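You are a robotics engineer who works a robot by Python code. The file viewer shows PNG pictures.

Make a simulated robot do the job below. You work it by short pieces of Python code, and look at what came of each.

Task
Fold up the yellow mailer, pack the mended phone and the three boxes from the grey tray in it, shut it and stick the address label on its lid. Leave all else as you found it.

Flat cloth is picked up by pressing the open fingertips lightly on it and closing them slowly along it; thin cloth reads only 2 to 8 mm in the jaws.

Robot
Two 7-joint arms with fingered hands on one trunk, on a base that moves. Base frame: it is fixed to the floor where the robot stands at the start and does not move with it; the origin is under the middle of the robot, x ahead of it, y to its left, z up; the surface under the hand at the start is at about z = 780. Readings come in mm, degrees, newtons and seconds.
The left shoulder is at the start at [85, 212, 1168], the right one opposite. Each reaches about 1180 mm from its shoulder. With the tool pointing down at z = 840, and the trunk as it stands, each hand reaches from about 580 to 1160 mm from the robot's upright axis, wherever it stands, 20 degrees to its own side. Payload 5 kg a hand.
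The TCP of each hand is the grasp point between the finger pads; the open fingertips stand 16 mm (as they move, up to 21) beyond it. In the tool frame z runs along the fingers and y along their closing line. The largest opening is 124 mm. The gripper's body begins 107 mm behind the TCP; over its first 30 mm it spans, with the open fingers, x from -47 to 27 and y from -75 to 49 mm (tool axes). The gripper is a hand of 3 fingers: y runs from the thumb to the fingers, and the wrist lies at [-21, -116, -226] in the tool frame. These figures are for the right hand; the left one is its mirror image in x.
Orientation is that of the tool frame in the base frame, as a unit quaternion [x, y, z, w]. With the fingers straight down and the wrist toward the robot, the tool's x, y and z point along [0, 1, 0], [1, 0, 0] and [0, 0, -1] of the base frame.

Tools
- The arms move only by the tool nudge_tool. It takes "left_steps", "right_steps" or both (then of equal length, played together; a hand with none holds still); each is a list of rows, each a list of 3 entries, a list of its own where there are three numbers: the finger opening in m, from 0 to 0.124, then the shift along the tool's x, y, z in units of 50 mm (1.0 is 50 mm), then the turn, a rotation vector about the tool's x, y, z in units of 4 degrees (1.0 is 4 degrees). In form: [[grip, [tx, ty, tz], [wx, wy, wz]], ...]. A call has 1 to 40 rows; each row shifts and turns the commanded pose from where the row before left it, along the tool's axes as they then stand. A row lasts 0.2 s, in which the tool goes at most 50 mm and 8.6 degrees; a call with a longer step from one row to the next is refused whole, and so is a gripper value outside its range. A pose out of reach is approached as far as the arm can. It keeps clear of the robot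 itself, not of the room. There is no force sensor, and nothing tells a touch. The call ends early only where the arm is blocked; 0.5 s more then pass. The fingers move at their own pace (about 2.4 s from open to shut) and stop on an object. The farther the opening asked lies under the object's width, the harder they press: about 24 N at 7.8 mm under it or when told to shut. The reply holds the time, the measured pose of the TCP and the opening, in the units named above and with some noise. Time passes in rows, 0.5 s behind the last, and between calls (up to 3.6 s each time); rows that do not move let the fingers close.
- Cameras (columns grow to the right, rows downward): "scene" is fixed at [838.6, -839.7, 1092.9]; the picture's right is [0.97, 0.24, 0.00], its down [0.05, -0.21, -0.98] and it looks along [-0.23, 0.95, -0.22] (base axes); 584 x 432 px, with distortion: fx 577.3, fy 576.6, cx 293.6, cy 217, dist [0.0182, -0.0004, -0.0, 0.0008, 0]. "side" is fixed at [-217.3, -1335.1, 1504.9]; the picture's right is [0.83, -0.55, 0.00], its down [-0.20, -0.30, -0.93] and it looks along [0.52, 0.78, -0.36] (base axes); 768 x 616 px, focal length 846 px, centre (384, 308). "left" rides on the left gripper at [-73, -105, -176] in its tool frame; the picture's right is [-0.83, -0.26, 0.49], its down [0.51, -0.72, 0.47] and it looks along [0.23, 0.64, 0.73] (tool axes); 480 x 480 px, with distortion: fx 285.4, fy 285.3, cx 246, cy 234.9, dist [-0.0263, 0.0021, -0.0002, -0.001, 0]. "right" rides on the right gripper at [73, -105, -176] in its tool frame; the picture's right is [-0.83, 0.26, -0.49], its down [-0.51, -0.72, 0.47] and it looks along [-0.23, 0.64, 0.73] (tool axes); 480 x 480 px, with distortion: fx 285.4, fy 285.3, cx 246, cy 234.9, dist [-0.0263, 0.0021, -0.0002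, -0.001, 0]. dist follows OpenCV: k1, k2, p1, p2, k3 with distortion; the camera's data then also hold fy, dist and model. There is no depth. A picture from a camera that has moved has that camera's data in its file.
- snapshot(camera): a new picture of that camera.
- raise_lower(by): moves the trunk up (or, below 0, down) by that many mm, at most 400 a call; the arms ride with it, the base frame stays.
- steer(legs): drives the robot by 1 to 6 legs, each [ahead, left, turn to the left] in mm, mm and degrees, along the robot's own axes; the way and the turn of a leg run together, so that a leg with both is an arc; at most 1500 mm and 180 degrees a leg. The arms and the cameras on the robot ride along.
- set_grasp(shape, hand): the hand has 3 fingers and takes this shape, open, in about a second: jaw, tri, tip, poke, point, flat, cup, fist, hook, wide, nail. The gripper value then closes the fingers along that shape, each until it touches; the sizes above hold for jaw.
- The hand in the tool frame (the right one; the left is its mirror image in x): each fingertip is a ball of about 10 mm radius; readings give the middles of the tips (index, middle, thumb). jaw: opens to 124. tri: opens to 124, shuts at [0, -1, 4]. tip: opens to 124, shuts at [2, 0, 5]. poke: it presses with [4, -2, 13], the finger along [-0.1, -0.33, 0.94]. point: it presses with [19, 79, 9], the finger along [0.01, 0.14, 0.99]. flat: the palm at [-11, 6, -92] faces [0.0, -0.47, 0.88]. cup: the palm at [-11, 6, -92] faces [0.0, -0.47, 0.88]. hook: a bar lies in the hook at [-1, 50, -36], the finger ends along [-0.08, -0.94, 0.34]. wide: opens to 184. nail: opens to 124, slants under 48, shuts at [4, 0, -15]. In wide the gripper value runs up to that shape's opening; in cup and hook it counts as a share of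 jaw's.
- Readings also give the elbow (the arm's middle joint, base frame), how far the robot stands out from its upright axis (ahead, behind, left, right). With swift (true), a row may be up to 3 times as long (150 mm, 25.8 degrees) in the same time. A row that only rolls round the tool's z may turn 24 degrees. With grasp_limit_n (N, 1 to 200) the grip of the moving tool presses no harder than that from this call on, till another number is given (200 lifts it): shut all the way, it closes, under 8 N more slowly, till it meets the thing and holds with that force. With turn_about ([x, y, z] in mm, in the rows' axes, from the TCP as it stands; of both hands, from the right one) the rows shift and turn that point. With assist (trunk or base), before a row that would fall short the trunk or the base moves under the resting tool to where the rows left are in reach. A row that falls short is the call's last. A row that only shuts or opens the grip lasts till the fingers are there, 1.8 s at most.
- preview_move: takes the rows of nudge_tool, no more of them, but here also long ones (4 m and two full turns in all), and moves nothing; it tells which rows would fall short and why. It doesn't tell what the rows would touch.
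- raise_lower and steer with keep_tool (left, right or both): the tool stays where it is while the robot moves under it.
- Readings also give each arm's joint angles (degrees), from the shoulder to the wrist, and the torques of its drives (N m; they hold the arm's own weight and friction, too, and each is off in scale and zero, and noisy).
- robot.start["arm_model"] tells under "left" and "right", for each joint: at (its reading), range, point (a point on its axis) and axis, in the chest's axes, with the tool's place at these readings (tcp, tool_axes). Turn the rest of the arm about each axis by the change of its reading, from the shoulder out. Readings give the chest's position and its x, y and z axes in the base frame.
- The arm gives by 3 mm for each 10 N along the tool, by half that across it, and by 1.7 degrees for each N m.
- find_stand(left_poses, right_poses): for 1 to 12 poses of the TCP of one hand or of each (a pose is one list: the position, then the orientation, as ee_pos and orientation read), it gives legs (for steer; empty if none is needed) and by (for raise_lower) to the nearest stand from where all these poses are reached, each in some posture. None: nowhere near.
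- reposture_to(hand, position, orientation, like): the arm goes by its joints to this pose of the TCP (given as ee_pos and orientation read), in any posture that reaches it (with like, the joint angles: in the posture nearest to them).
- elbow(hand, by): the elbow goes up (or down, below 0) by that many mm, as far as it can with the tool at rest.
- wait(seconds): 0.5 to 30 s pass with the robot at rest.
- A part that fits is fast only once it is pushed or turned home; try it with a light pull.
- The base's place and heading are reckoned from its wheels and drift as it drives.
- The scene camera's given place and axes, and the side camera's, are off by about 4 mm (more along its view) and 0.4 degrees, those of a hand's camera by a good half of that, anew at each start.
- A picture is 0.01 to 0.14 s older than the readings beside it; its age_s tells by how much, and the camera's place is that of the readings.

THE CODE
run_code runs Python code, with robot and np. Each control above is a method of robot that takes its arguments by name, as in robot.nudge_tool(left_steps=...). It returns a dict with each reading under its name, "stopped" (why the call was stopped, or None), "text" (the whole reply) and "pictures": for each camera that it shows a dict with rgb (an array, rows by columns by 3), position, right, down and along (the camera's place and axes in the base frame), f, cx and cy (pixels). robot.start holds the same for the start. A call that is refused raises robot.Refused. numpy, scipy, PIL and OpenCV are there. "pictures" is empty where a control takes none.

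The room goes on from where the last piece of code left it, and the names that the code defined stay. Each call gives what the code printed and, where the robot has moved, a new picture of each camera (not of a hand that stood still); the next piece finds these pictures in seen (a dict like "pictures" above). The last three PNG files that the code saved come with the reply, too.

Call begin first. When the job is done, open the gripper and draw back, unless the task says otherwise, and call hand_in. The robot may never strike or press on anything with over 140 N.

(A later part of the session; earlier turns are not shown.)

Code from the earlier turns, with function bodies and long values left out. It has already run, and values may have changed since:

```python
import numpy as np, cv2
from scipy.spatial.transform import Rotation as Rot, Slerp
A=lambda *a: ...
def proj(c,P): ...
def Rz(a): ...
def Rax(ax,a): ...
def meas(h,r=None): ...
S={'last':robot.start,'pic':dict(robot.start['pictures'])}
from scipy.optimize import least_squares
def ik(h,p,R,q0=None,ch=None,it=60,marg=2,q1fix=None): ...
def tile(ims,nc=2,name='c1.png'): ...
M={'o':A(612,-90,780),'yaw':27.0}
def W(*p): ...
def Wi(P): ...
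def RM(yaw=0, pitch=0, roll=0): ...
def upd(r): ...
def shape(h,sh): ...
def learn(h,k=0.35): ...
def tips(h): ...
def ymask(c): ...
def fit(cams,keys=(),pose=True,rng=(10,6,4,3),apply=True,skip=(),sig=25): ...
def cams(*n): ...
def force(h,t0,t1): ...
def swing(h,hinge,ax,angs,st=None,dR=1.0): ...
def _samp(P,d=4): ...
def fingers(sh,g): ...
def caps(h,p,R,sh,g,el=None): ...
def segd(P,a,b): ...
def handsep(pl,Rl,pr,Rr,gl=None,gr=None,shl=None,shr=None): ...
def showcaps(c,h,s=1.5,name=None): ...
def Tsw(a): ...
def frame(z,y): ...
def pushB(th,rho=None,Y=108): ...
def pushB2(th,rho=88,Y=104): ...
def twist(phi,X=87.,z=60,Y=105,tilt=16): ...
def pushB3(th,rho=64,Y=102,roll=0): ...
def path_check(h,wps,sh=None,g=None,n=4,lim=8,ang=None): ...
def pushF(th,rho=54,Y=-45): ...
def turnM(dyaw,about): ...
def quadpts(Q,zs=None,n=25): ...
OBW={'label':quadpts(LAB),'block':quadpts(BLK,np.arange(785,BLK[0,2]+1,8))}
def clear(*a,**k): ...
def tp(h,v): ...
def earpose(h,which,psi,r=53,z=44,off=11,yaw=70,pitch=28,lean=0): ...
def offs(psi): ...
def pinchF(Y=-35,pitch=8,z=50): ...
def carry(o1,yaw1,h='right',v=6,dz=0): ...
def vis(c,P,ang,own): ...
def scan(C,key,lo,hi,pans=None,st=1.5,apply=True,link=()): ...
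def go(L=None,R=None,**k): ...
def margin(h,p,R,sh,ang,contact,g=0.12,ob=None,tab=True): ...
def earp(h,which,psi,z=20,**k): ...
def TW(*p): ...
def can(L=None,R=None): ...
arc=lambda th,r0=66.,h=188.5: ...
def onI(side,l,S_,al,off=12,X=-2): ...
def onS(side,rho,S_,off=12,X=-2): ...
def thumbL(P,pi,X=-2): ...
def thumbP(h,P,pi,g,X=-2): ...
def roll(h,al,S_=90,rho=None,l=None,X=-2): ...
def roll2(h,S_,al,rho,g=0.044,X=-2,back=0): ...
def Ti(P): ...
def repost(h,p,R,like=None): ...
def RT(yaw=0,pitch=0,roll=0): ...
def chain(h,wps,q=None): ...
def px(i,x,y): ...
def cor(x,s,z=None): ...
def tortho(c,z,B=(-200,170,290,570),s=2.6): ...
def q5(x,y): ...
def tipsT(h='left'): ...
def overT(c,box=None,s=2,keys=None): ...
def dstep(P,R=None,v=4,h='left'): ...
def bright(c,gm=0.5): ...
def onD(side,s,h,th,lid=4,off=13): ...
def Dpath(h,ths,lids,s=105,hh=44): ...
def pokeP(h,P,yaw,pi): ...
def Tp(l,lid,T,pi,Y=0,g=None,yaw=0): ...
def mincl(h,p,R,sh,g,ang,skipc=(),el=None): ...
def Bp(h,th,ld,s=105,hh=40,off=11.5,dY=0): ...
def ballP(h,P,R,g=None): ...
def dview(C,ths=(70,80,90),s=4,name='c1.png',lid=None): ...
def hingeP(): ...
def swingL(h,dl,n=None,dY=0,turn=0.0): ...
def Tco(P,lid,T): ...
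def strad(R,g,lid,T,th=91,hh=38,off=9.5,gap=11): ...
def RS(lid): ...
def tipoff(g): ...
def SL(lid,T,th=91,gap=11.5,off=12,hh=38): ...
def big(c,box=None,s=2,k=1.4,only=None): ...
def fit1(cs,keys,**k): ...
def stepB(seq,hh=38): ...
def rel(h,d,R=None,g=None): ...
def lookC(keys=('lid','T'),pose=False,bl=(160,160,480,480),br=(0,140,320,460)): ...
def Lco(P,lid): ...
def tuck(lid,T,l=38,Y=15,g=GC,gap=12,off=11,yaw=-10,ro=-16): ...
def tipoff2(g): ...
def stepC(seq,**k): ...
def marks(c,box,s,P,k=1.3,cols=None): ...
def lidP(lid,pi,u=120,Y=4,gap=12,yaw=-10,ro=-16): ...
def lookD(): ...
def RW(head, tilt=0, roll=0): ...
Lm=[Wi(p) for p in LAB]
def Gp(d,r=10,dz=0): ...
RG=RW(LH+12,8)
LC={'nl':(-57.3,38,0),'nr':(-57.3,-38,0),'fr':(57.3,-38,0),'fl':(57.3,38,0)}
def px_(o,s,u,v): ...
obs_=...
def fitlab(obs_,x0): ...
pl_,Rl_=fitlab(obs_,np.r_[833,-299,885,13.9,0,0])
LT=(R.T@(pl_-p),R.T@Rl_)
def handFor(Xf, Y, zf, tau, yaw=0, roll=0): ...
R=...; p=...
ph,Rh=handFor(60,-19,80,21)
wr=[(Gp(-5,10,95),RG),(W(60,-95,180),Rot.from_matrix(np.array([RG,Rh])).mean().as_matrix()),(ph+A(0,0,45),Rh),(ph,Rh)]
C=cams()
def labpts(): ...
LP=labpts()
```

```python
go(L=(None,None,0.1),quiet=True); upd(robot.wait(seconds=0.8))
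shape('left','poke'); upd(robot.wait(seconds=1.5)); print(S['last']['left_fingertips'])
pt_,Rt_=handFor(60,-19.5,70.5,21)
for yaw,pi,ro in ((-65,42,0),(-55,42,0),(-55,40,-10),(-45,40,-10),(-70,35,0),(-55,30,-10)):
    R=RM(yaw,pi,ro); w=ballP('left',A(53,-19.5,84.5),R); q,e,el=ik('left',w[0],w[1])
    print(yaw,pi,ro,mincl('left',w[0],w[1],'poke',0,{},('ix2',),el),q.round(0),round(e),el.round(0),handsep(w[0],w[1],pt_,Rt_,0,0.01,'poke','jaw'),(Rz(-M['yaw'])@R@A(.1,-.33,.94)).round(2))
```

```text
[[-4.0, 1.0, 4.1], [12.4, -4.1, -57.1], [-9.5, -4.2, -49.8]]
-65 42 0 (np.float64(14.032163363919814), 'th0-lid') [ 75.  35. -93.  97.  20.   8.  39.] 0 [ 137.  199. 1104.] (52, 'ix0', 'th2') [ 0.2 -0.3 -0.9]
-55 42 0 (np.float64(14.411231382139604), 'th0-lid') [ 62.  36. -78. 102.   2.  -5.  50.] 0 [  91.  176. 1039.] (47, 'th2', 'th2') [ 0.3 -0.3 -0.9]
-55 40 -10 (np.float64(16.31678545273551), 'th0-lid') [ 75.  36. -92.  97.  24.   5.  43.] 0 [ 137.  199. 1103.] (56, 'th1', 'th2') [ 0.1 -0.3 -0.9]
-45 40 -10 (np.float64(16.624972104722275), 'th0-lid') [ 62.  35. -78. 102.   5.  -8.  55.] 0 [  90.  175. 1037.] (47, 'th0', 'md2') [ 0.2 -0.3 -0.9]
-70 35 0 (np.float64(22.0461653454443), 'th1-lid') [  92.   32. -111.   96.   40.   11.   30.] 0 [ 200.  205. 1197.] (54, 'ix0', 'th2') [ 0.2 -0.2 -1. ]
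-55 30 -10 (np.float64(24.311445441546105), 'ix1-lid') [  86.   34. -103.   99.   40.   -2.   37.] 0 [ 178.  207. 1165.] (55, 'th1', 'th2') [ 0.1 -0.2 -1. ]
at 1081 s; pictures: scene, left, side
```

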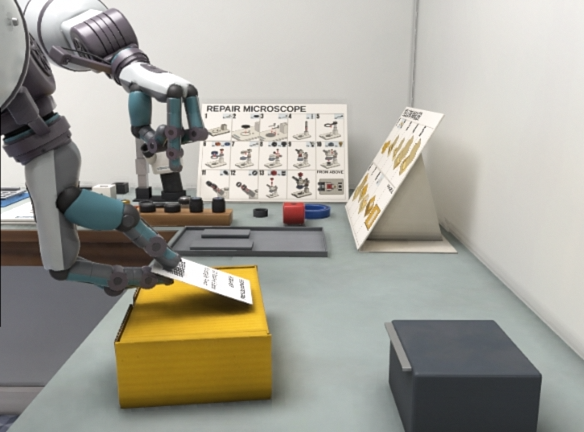

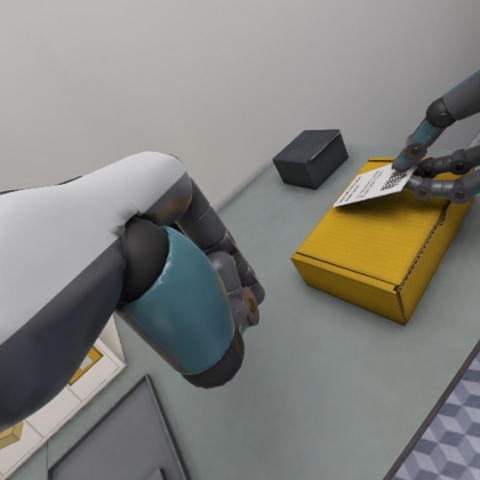

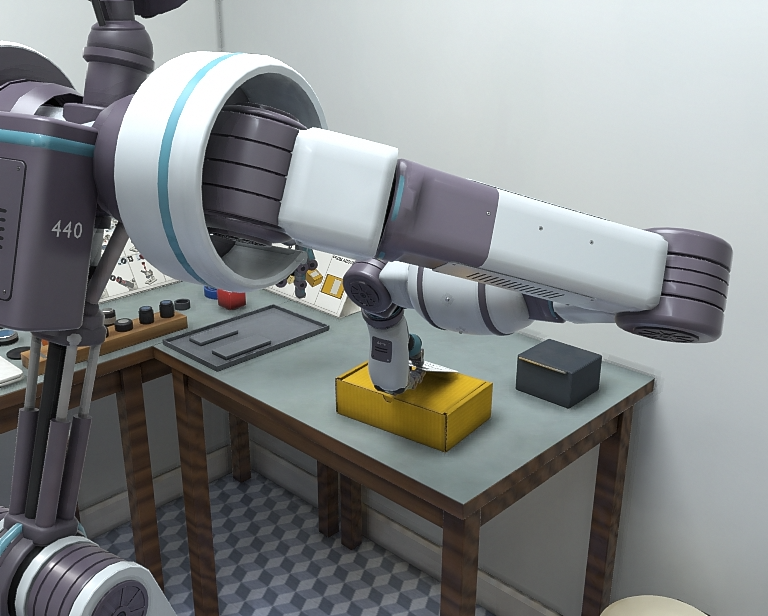

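```python
def labgrid(p,R):
    g=np.array([(x,y,0) for x in np.linspace(-57,57,30) for y in np.linspace(-38,38,20)])
    return p+(LT[0]+g@LT[1].T)@R.T
OBW['label']=labgrid(pt_,Rt_)
for yaw,pi,ro in ((-65,42,0),(-45,42,0),(-72,42,0),(-65,42,-10),(-72,38,0),(-60,45,-10)):
    R=RM(yaw,pi,ro); w=ballP('left',A(53,-19.5,84.5),R); q,e,el=ik('left',w[0],w[1])
    print(yaw,pi,ro,mincl('left',w[0],w[1],'poke',0,{},('ix2',),el),mincl('left',w[0],w[1],'poke',0,{},('ix2','ix1'),el),q.round(0),round(e),el.round(0),handsep(w[0],w[1],pt_,Rt_,0,0.01,'poke','jaw'))
RP=RM(-65,43,-5)
wl=[(W(20,150,190),RM(-50,30,-5)),ballP('left',A(58,20,150),RP),ballP('left',A(56,-19.5,115),RP)]
path_check('left',wl,lim=15); chain('left',wl,A(S['last']['left_joint angles'])); print(can(L=wl))
```

```text
-65 42 0 (np.float64(3.123697655255121), 'th1-label') (np.float64(3.123697655255121), 'th1-label') [ 75.  35. -93.  97.  20.   8.  39.] 0 [ 137.  199. 1104.] (52, 'ix0', 'th2')
-45 42 0 (np.float64(-2.8789318481740356), 'th1-label') (np.float64(-2.8789318481740356), 'th1-label') [ 55.  34. -72. 106. -13. -17.  61.] 0 [  67.  152. 1002.] (35, 'th0', 'md2')
-72 42 0 (np.float64(5.282572389151273), 'th1-label') (np.float64(5.282572389151273), 'th1-label') [  87.   33. -108.   93.   34.   19.   32.] 0 [ 186.  203. 1167.] (54, 'ix0', 'th2')
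-65 42 -10 (np.float64(5.850553888227729), 'th1-label') (np.float64(5.850553888227729), 'th1-label') [  91.   31. -113.   91.   41.   23.   35.] 0 [ 204.  199. 1187.] (60, 'ix0', 'th2')
-72 38 0 (np.float64(8.076200743454855), 'th1-label') (np.float64(8.076200743454855), 'th1-label') [  92.   31. -112.   94.   39.   16.   30.] 0 [ 203.  203. 1196.] (54, 'ix0', 'th2')
-60 45 -10 (np.float64(2.109477788039266), 'th1-label') (np.float64(2.109477788039266), 'th1-label') [ 78.  34. -97.  93.  29.  17.  39.] 0 [ 152.  199. 1117.] (58, 'ix0', 'th2')
 tcpT [-35.  59. 190.] q [  92.   56. -100.  117.   47.   -7.   29.] 0 elb [  21.  285. 1238.] wristT [-167.  230.  325.]
 tcpT [ 24. -59. 152.] q [  95.   38. -112.   99.   47.   19.   28.] 0 elb [ 164.  235. 1225.] wristT [-73. 162. 236.]
 tcpT [ 27. -98. 117.] q [  89.   34. -108.   96.   48.   17.   24.] 0 elb [ 183.  212. 1184.] wristT [-69. 122. 201.]
True
at 1081 s; pictures: scene, side
```

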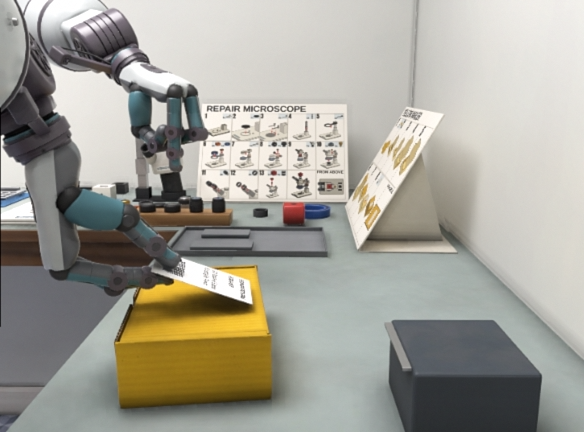

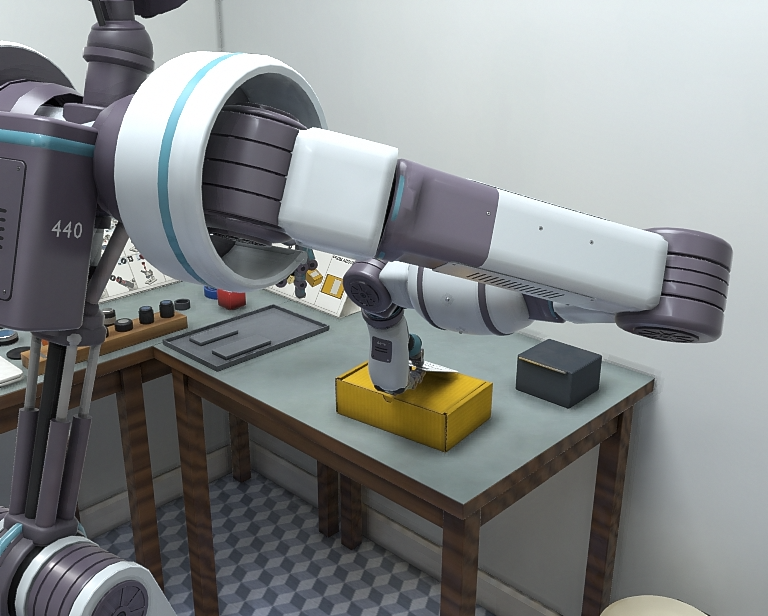

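```python
RP=RM(-67,39,-10)
wl=[(W(20,150,190),RM(-50,30,-7)),ballP('left',A(58,20,150),RP),ballP('left',A(55,-19.5,112),RP)]
go(L=wl,v=15,w=4); learn('left')
go(R=[handFor(60,-19.5,76,21),handFor(60,-19.5,71.5,21)],v=3,quiet=True)
C=cams(); LP=labpts(); print(np.round(LP,1))
tile([marks(C[0],(120,220,300,360),4.6,LP,1.0),marks(C[2],(110,210,300,400),4.3,LP,1.0),marks(C[1],(180,200,460,480),2.95,LP,1.5)],2,'c1.png')
```

```text
left p [ 61.1 -15.1 112.9] err [ 2.4 -0.  -0.5] rot [-0.1 -0.1  0.3] g 0.0 tips [[58.0, -20.0, 111.0], [67.0, 28.0, 152.0], [46.0, 17.0, 150.0]] elb [-174.  517.  466.] q [ 100.   28. -122.   92.   49.   25.   34.]
[[-47.   18.5 112.6]
 [-47.  -57.5 112.6]
 [ 60.  -57.5  71.5]
 [ 60.   18.5  71.5]]
at 1087 s; pictures: scene, right, left, side, c1.png
```

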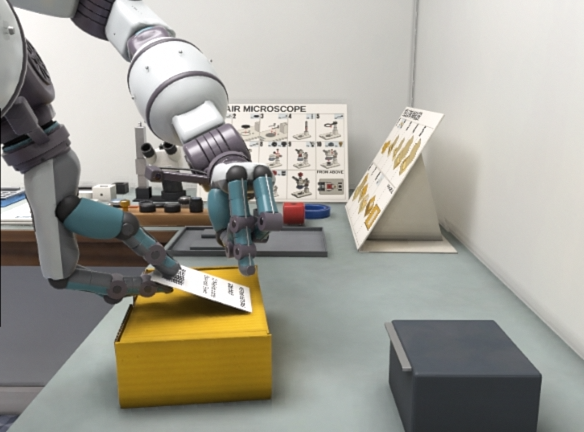

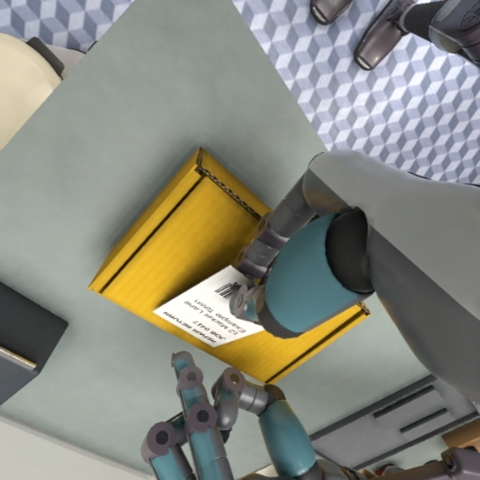

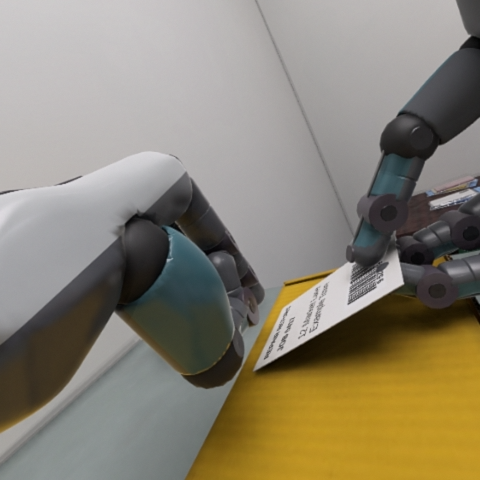

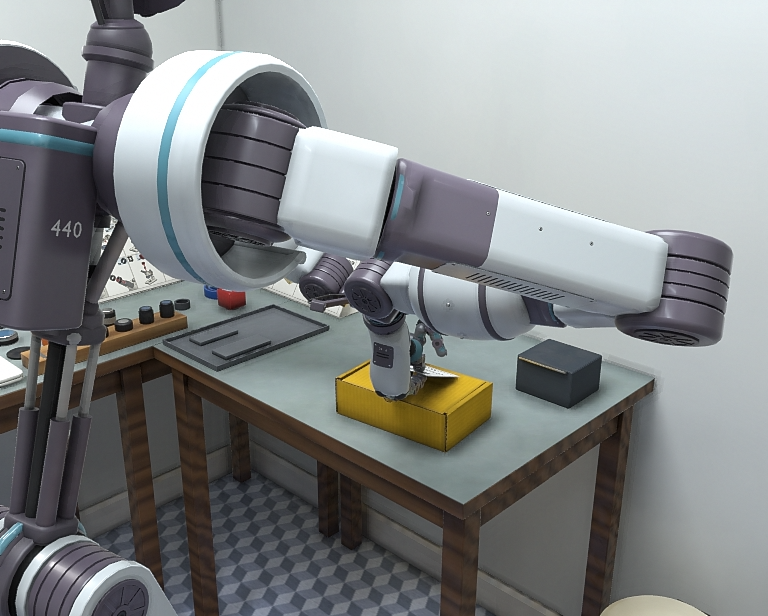

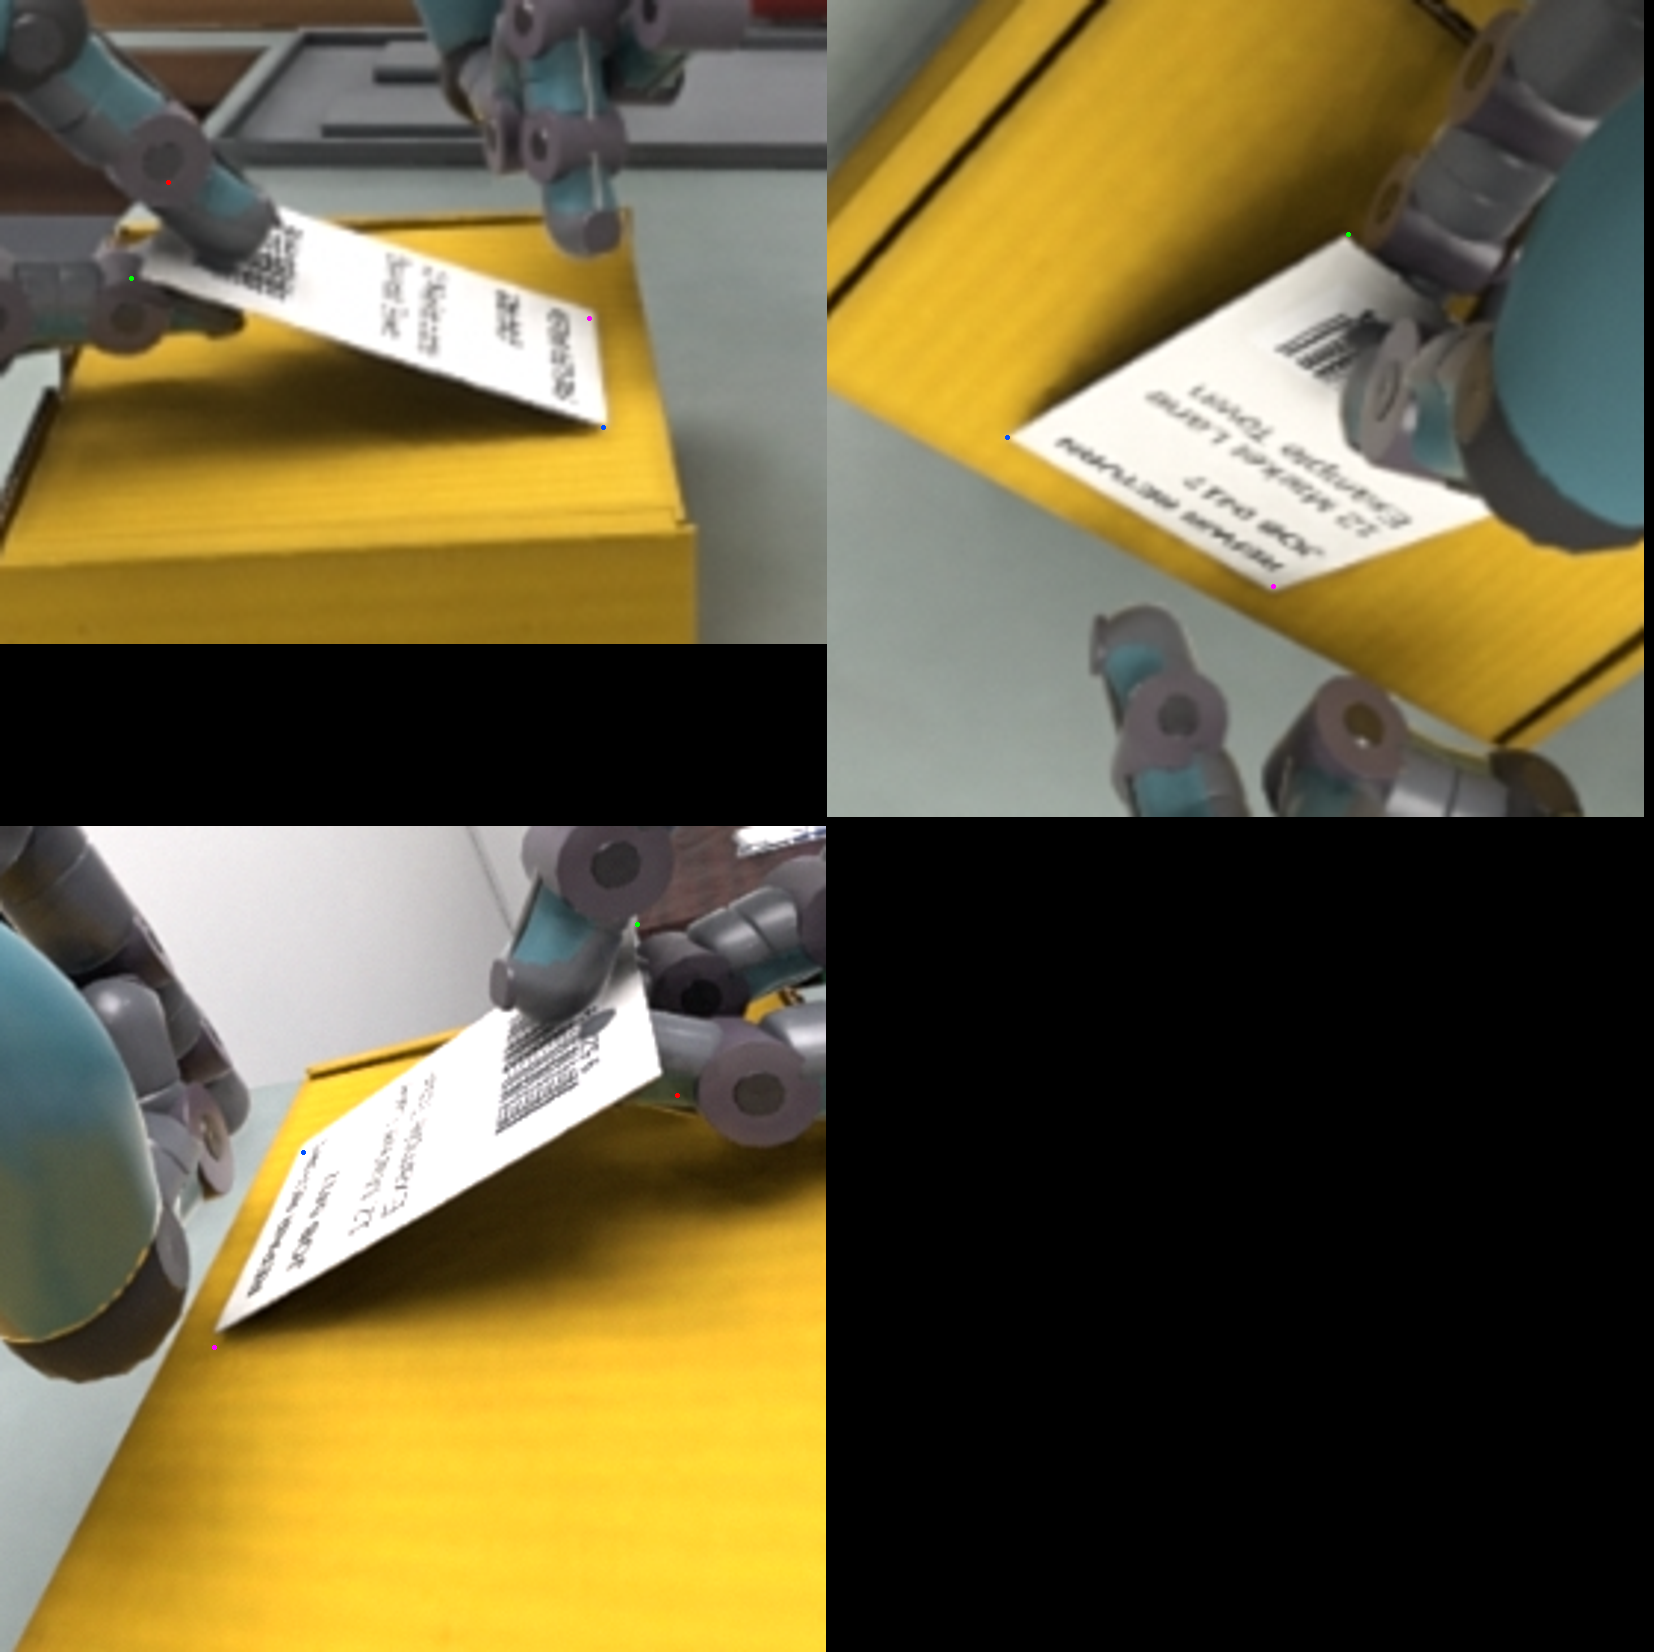

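```python
go(R=handFor(60,-19.5,70,21),v=2,quiet=True)
go(L=ballP('left',A(51.5,-19.5,92),RP),v=6,quiet=True); learn('left')
for z in (86,83.5,81.5):
    t0=A(S['last']['left_joint torques'])
    go(L=ballP('left',A(51.5,-19.5,z),RP),v=2,quiet=True); p,_=meas('left')
    print(z,force('left',t0,A(S['last']['left_joint torques'])),'err',Wi(p)-Wi(S['left'][0]),S['last']['left_fingertips'][0],tips('left')[0])
C=cams(); LP=labpts(); print(S['last']['right_fingertips'])
tile([marks(C[0],(120,220,300,360),4.6,LP,1.0),marks(C[2],(110,210,300,400),4.3,LP,1.0),marks(C[1],(190,150,470,430),2.95,LP,1.5)],2,'c1.png')
```

```text
86 [ 2.  -2.2 -1. ] err [-1.  -0.6 -0.5] [-4.0, 1.0, 4.1] [ 51.  -20.1  84.9]
83.5 [-1.8  0.3  2.7] err [-0.9 -1.   1.7] [-4.2, 2.2, 4.5] [ 51.4 -21.7  85.1]
81.5 [ 1.2 -0.3  2.8] err [0.2 0.1 1.5] [-4.2, 2.2, 4.5] [ 52.4 -20.6  82.9]
[[8.1, 4.9, 5.0], [-15.1, 6.6, 4.7], [0.8, -9.2, 3.1]]
at 1091 s; pictures: scene, left, side, c1.png
```

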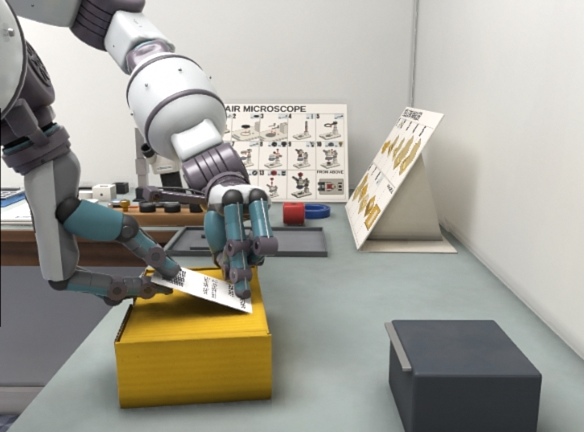

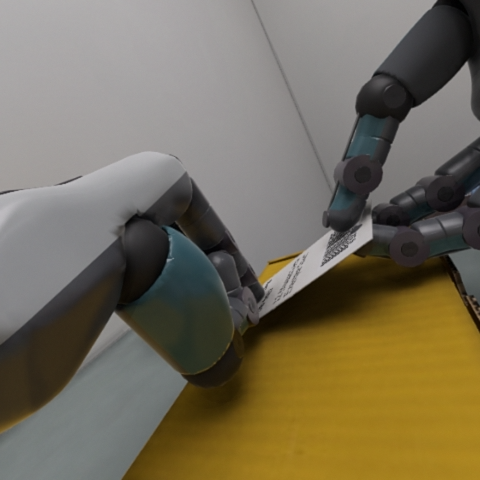

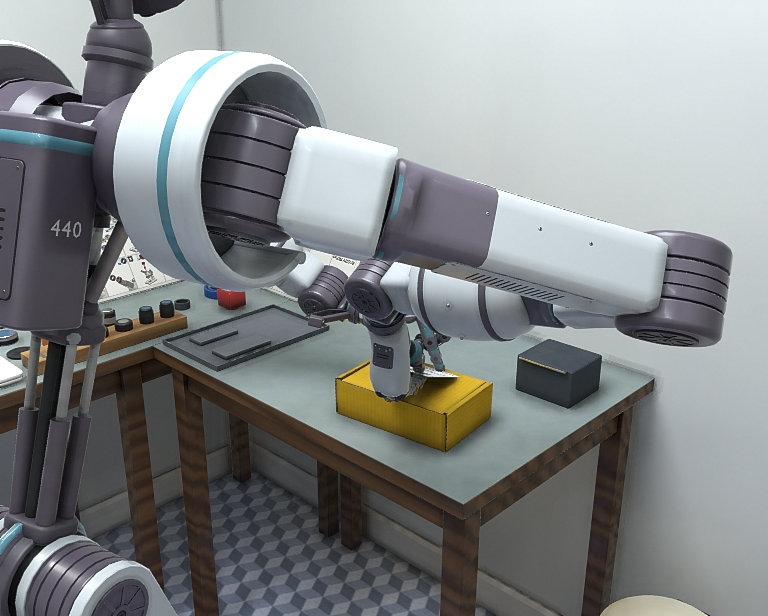

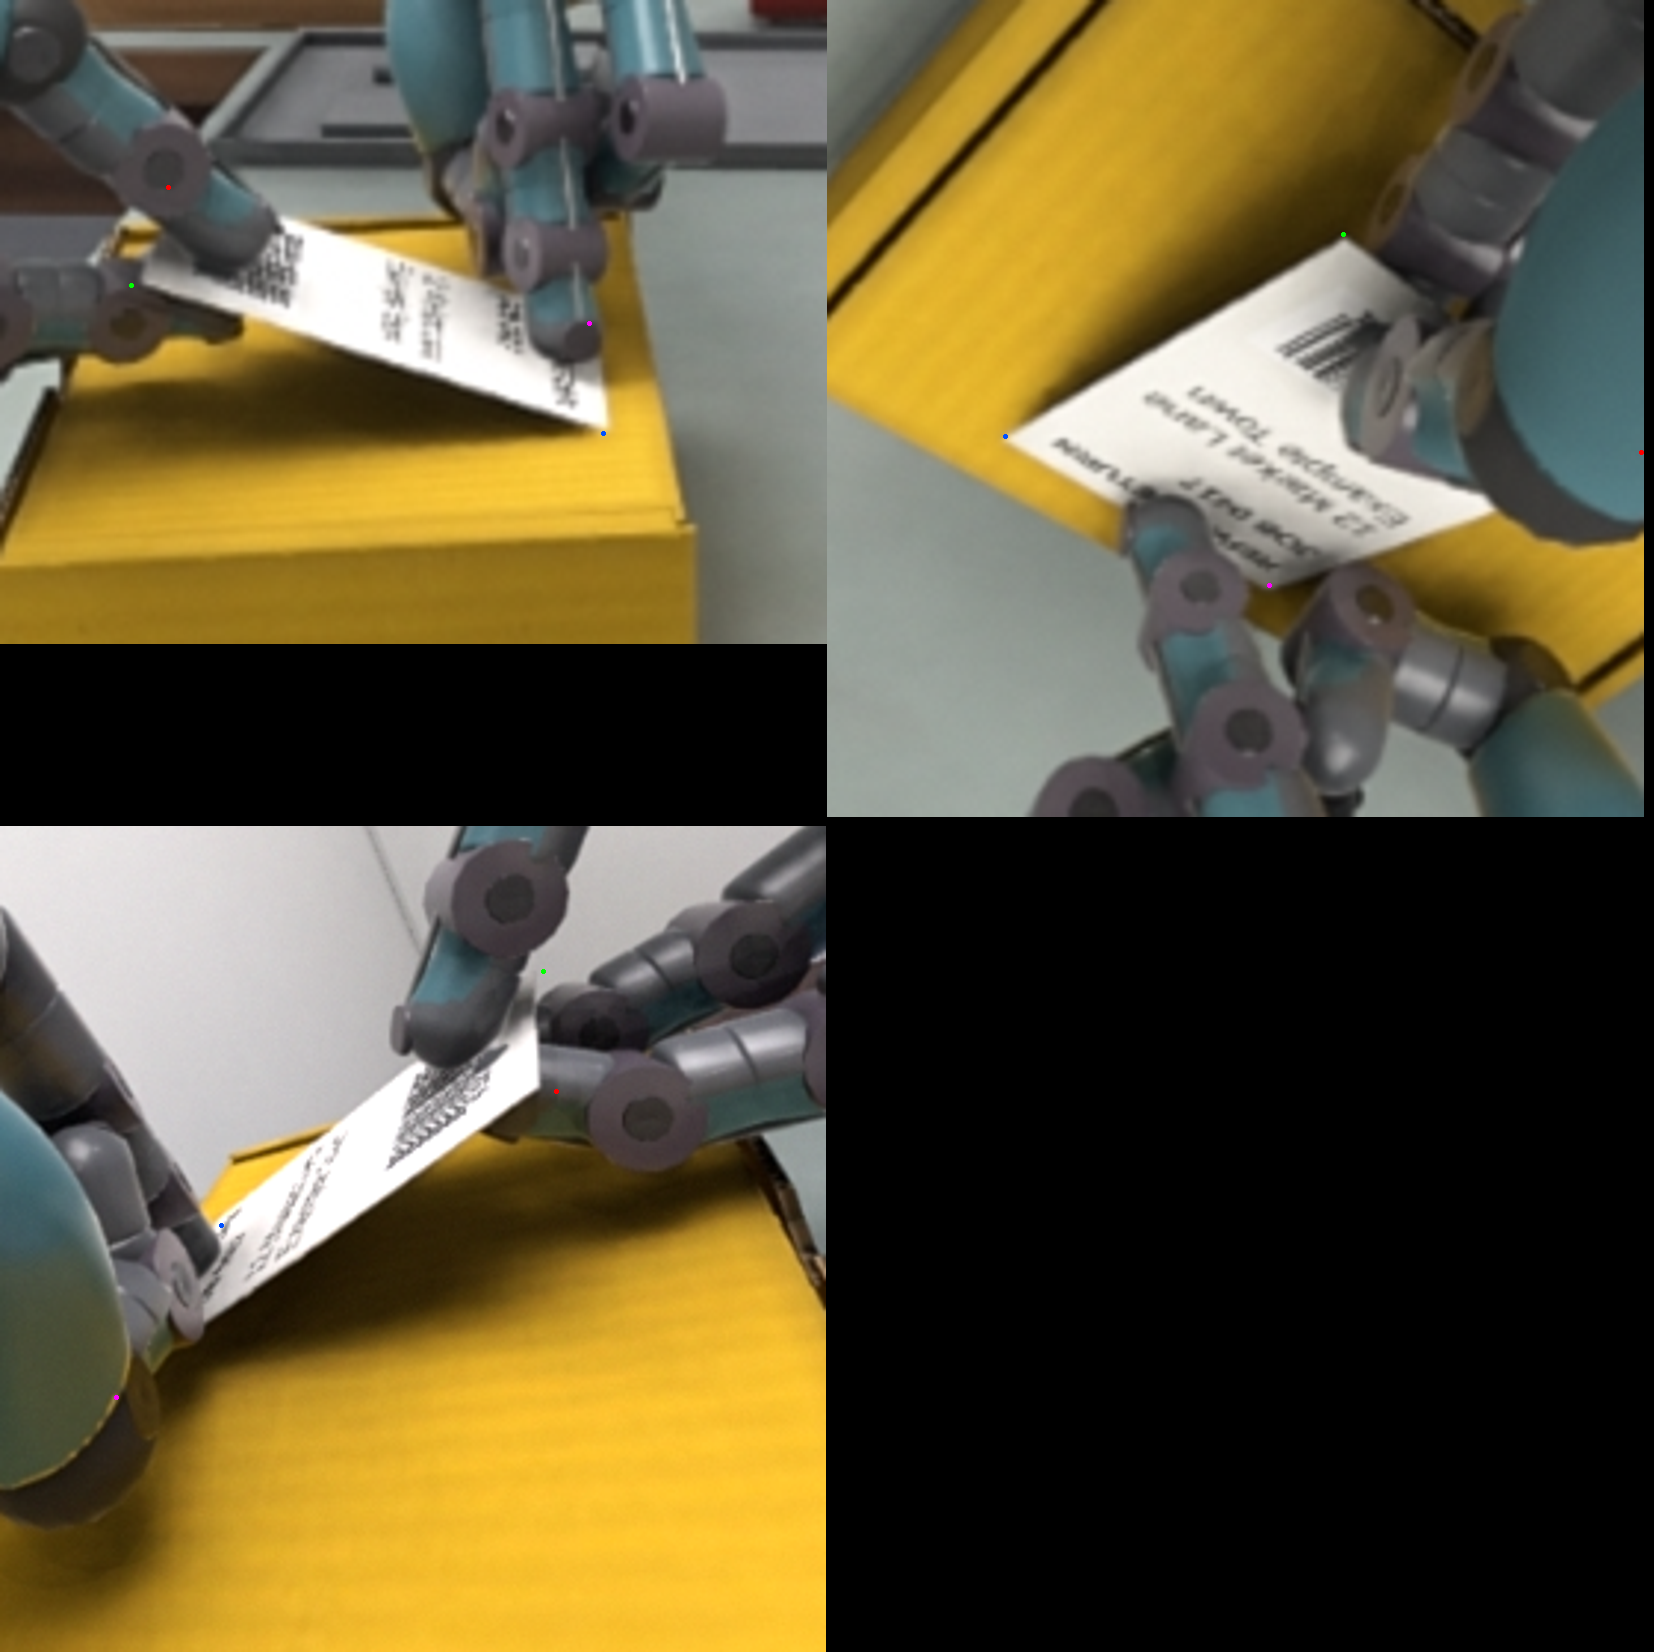

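```python
go(R=rel('right',(0,0,2.5),None,0.009),v=1,quiet=True); upd(robot.wait(seconds=0.6)); print(S['last']['right_fingertips'],S['last']['right_grip_width'])
go(R=rel('right',(-9,0,0)),L=rel('left',(0,0,-0.8)),v=2,quiet=True)
C=cams()
tile([marks(C[0],(120,220,300,360),4.6,LP,1.0),marks(C[2],(110,210,300,400),4.3,LP,1.0),marks(C[1],(190,150,470,430),2.95,LP,1.5)],2,'c1.png')
```

```text
[[8.3, 15.2, 5.0], [-14.8, 14.3, 5.1], [0.6, -15.7, 4.6]] 9.3
at 1095 s; pictures: scene, right, side, c1.png
```

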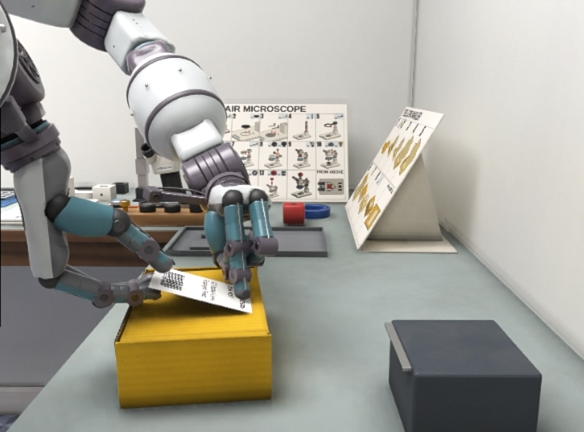

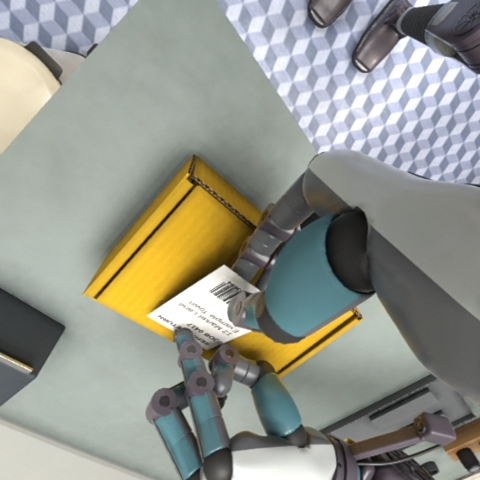

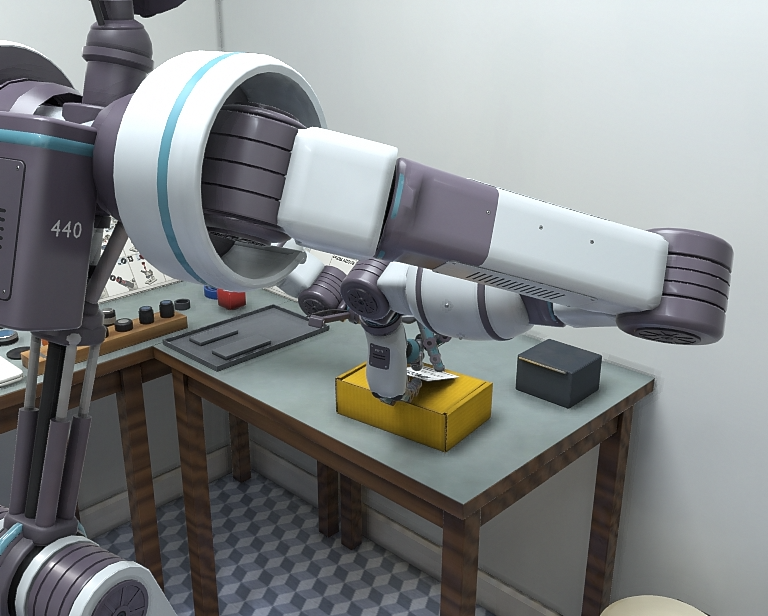

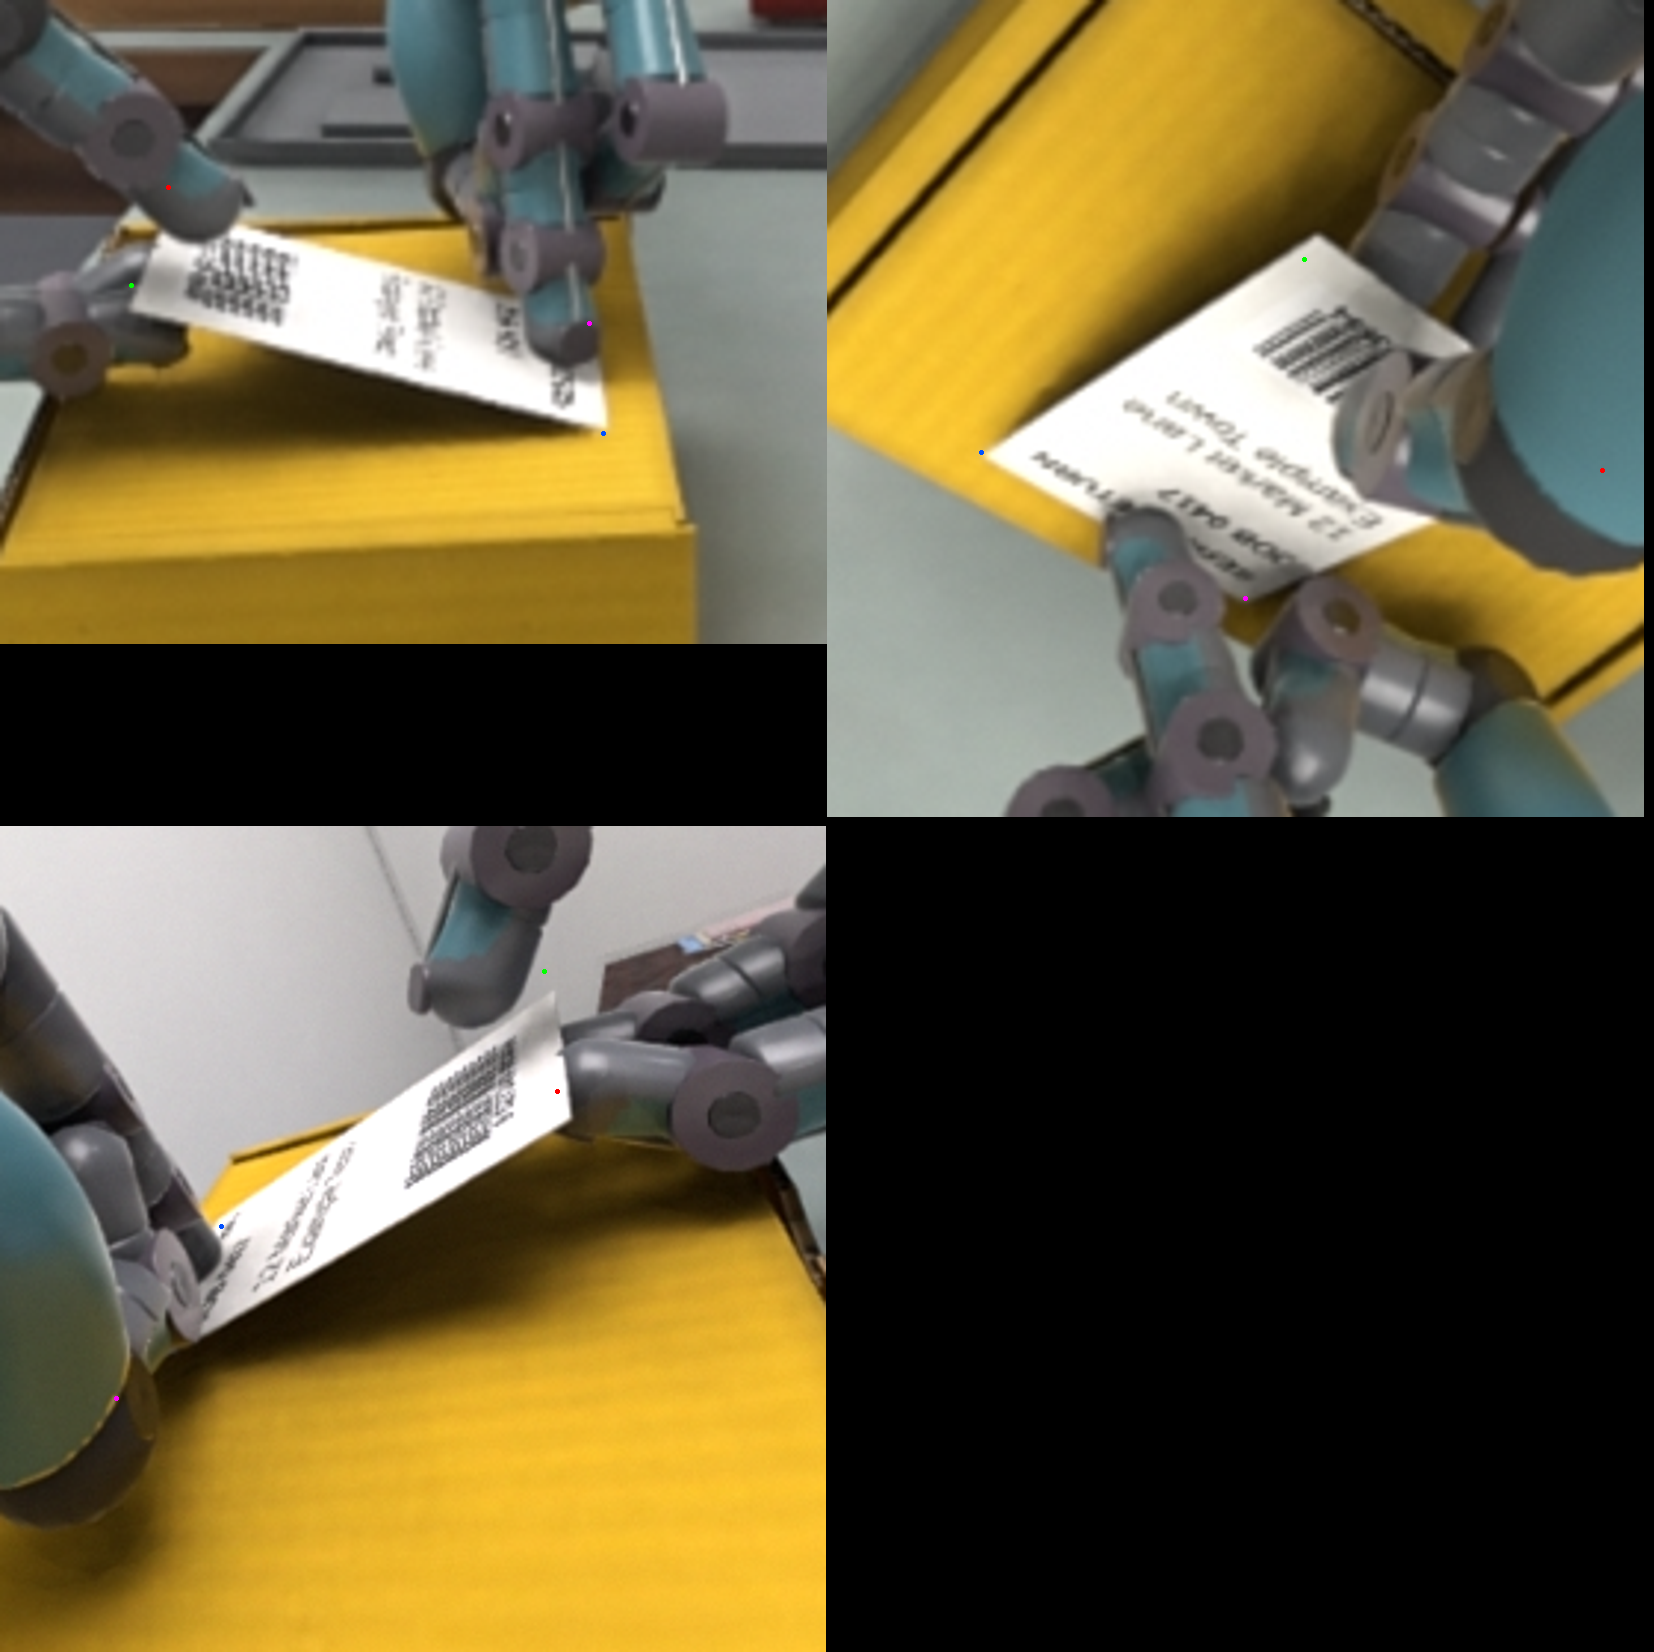

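```python
wr=[rel('right',(-10,0,0)),rel('right',(-26,0,0))]; wl=[rel('left',(0,0,-1.2)),rel('left',(0,0,-2.5))]
if can(wl,wr): go(R=wr,L=wl,v=2)
C=cams()
tile([marks(C[0],(90,220,300,380),3.9,LP,1.0),marks(C[2],(90,150,340,400),3.3,LP,1.0),marks(C[1],(190,150,470,430),2.95,LP,1.5)],2,'c1.png')
```

```text
left p [ 54.  -14.9  80.5] err [-1.2  0.2  0.9] rot [-0.2 -0.2 -0. ] g 0.0 tips [[50.0, -20.0, 79.0], [60.0, 28.0, 120.0], [41.0, 19.0, 117.0]] elb [-177.  512.  443.] q [  97.   28. -122.   90.   47.   26.   33.]
right p [-72.  -30.  110.4] err [-0.2  0.7 -0.4] rot [ 0. -0.  0.] g 9.9 tips [[-73.0, -36.0, 95.0], [-77.0, -14.0, 97.0], [-60.0, -30.0, 122.0]] elb [-219. -490.  405.] q [ 81.  55. -99. 138.  31. -74. -90.]
at 1098 s; pictures: scene, right, left, side, c1.png
```

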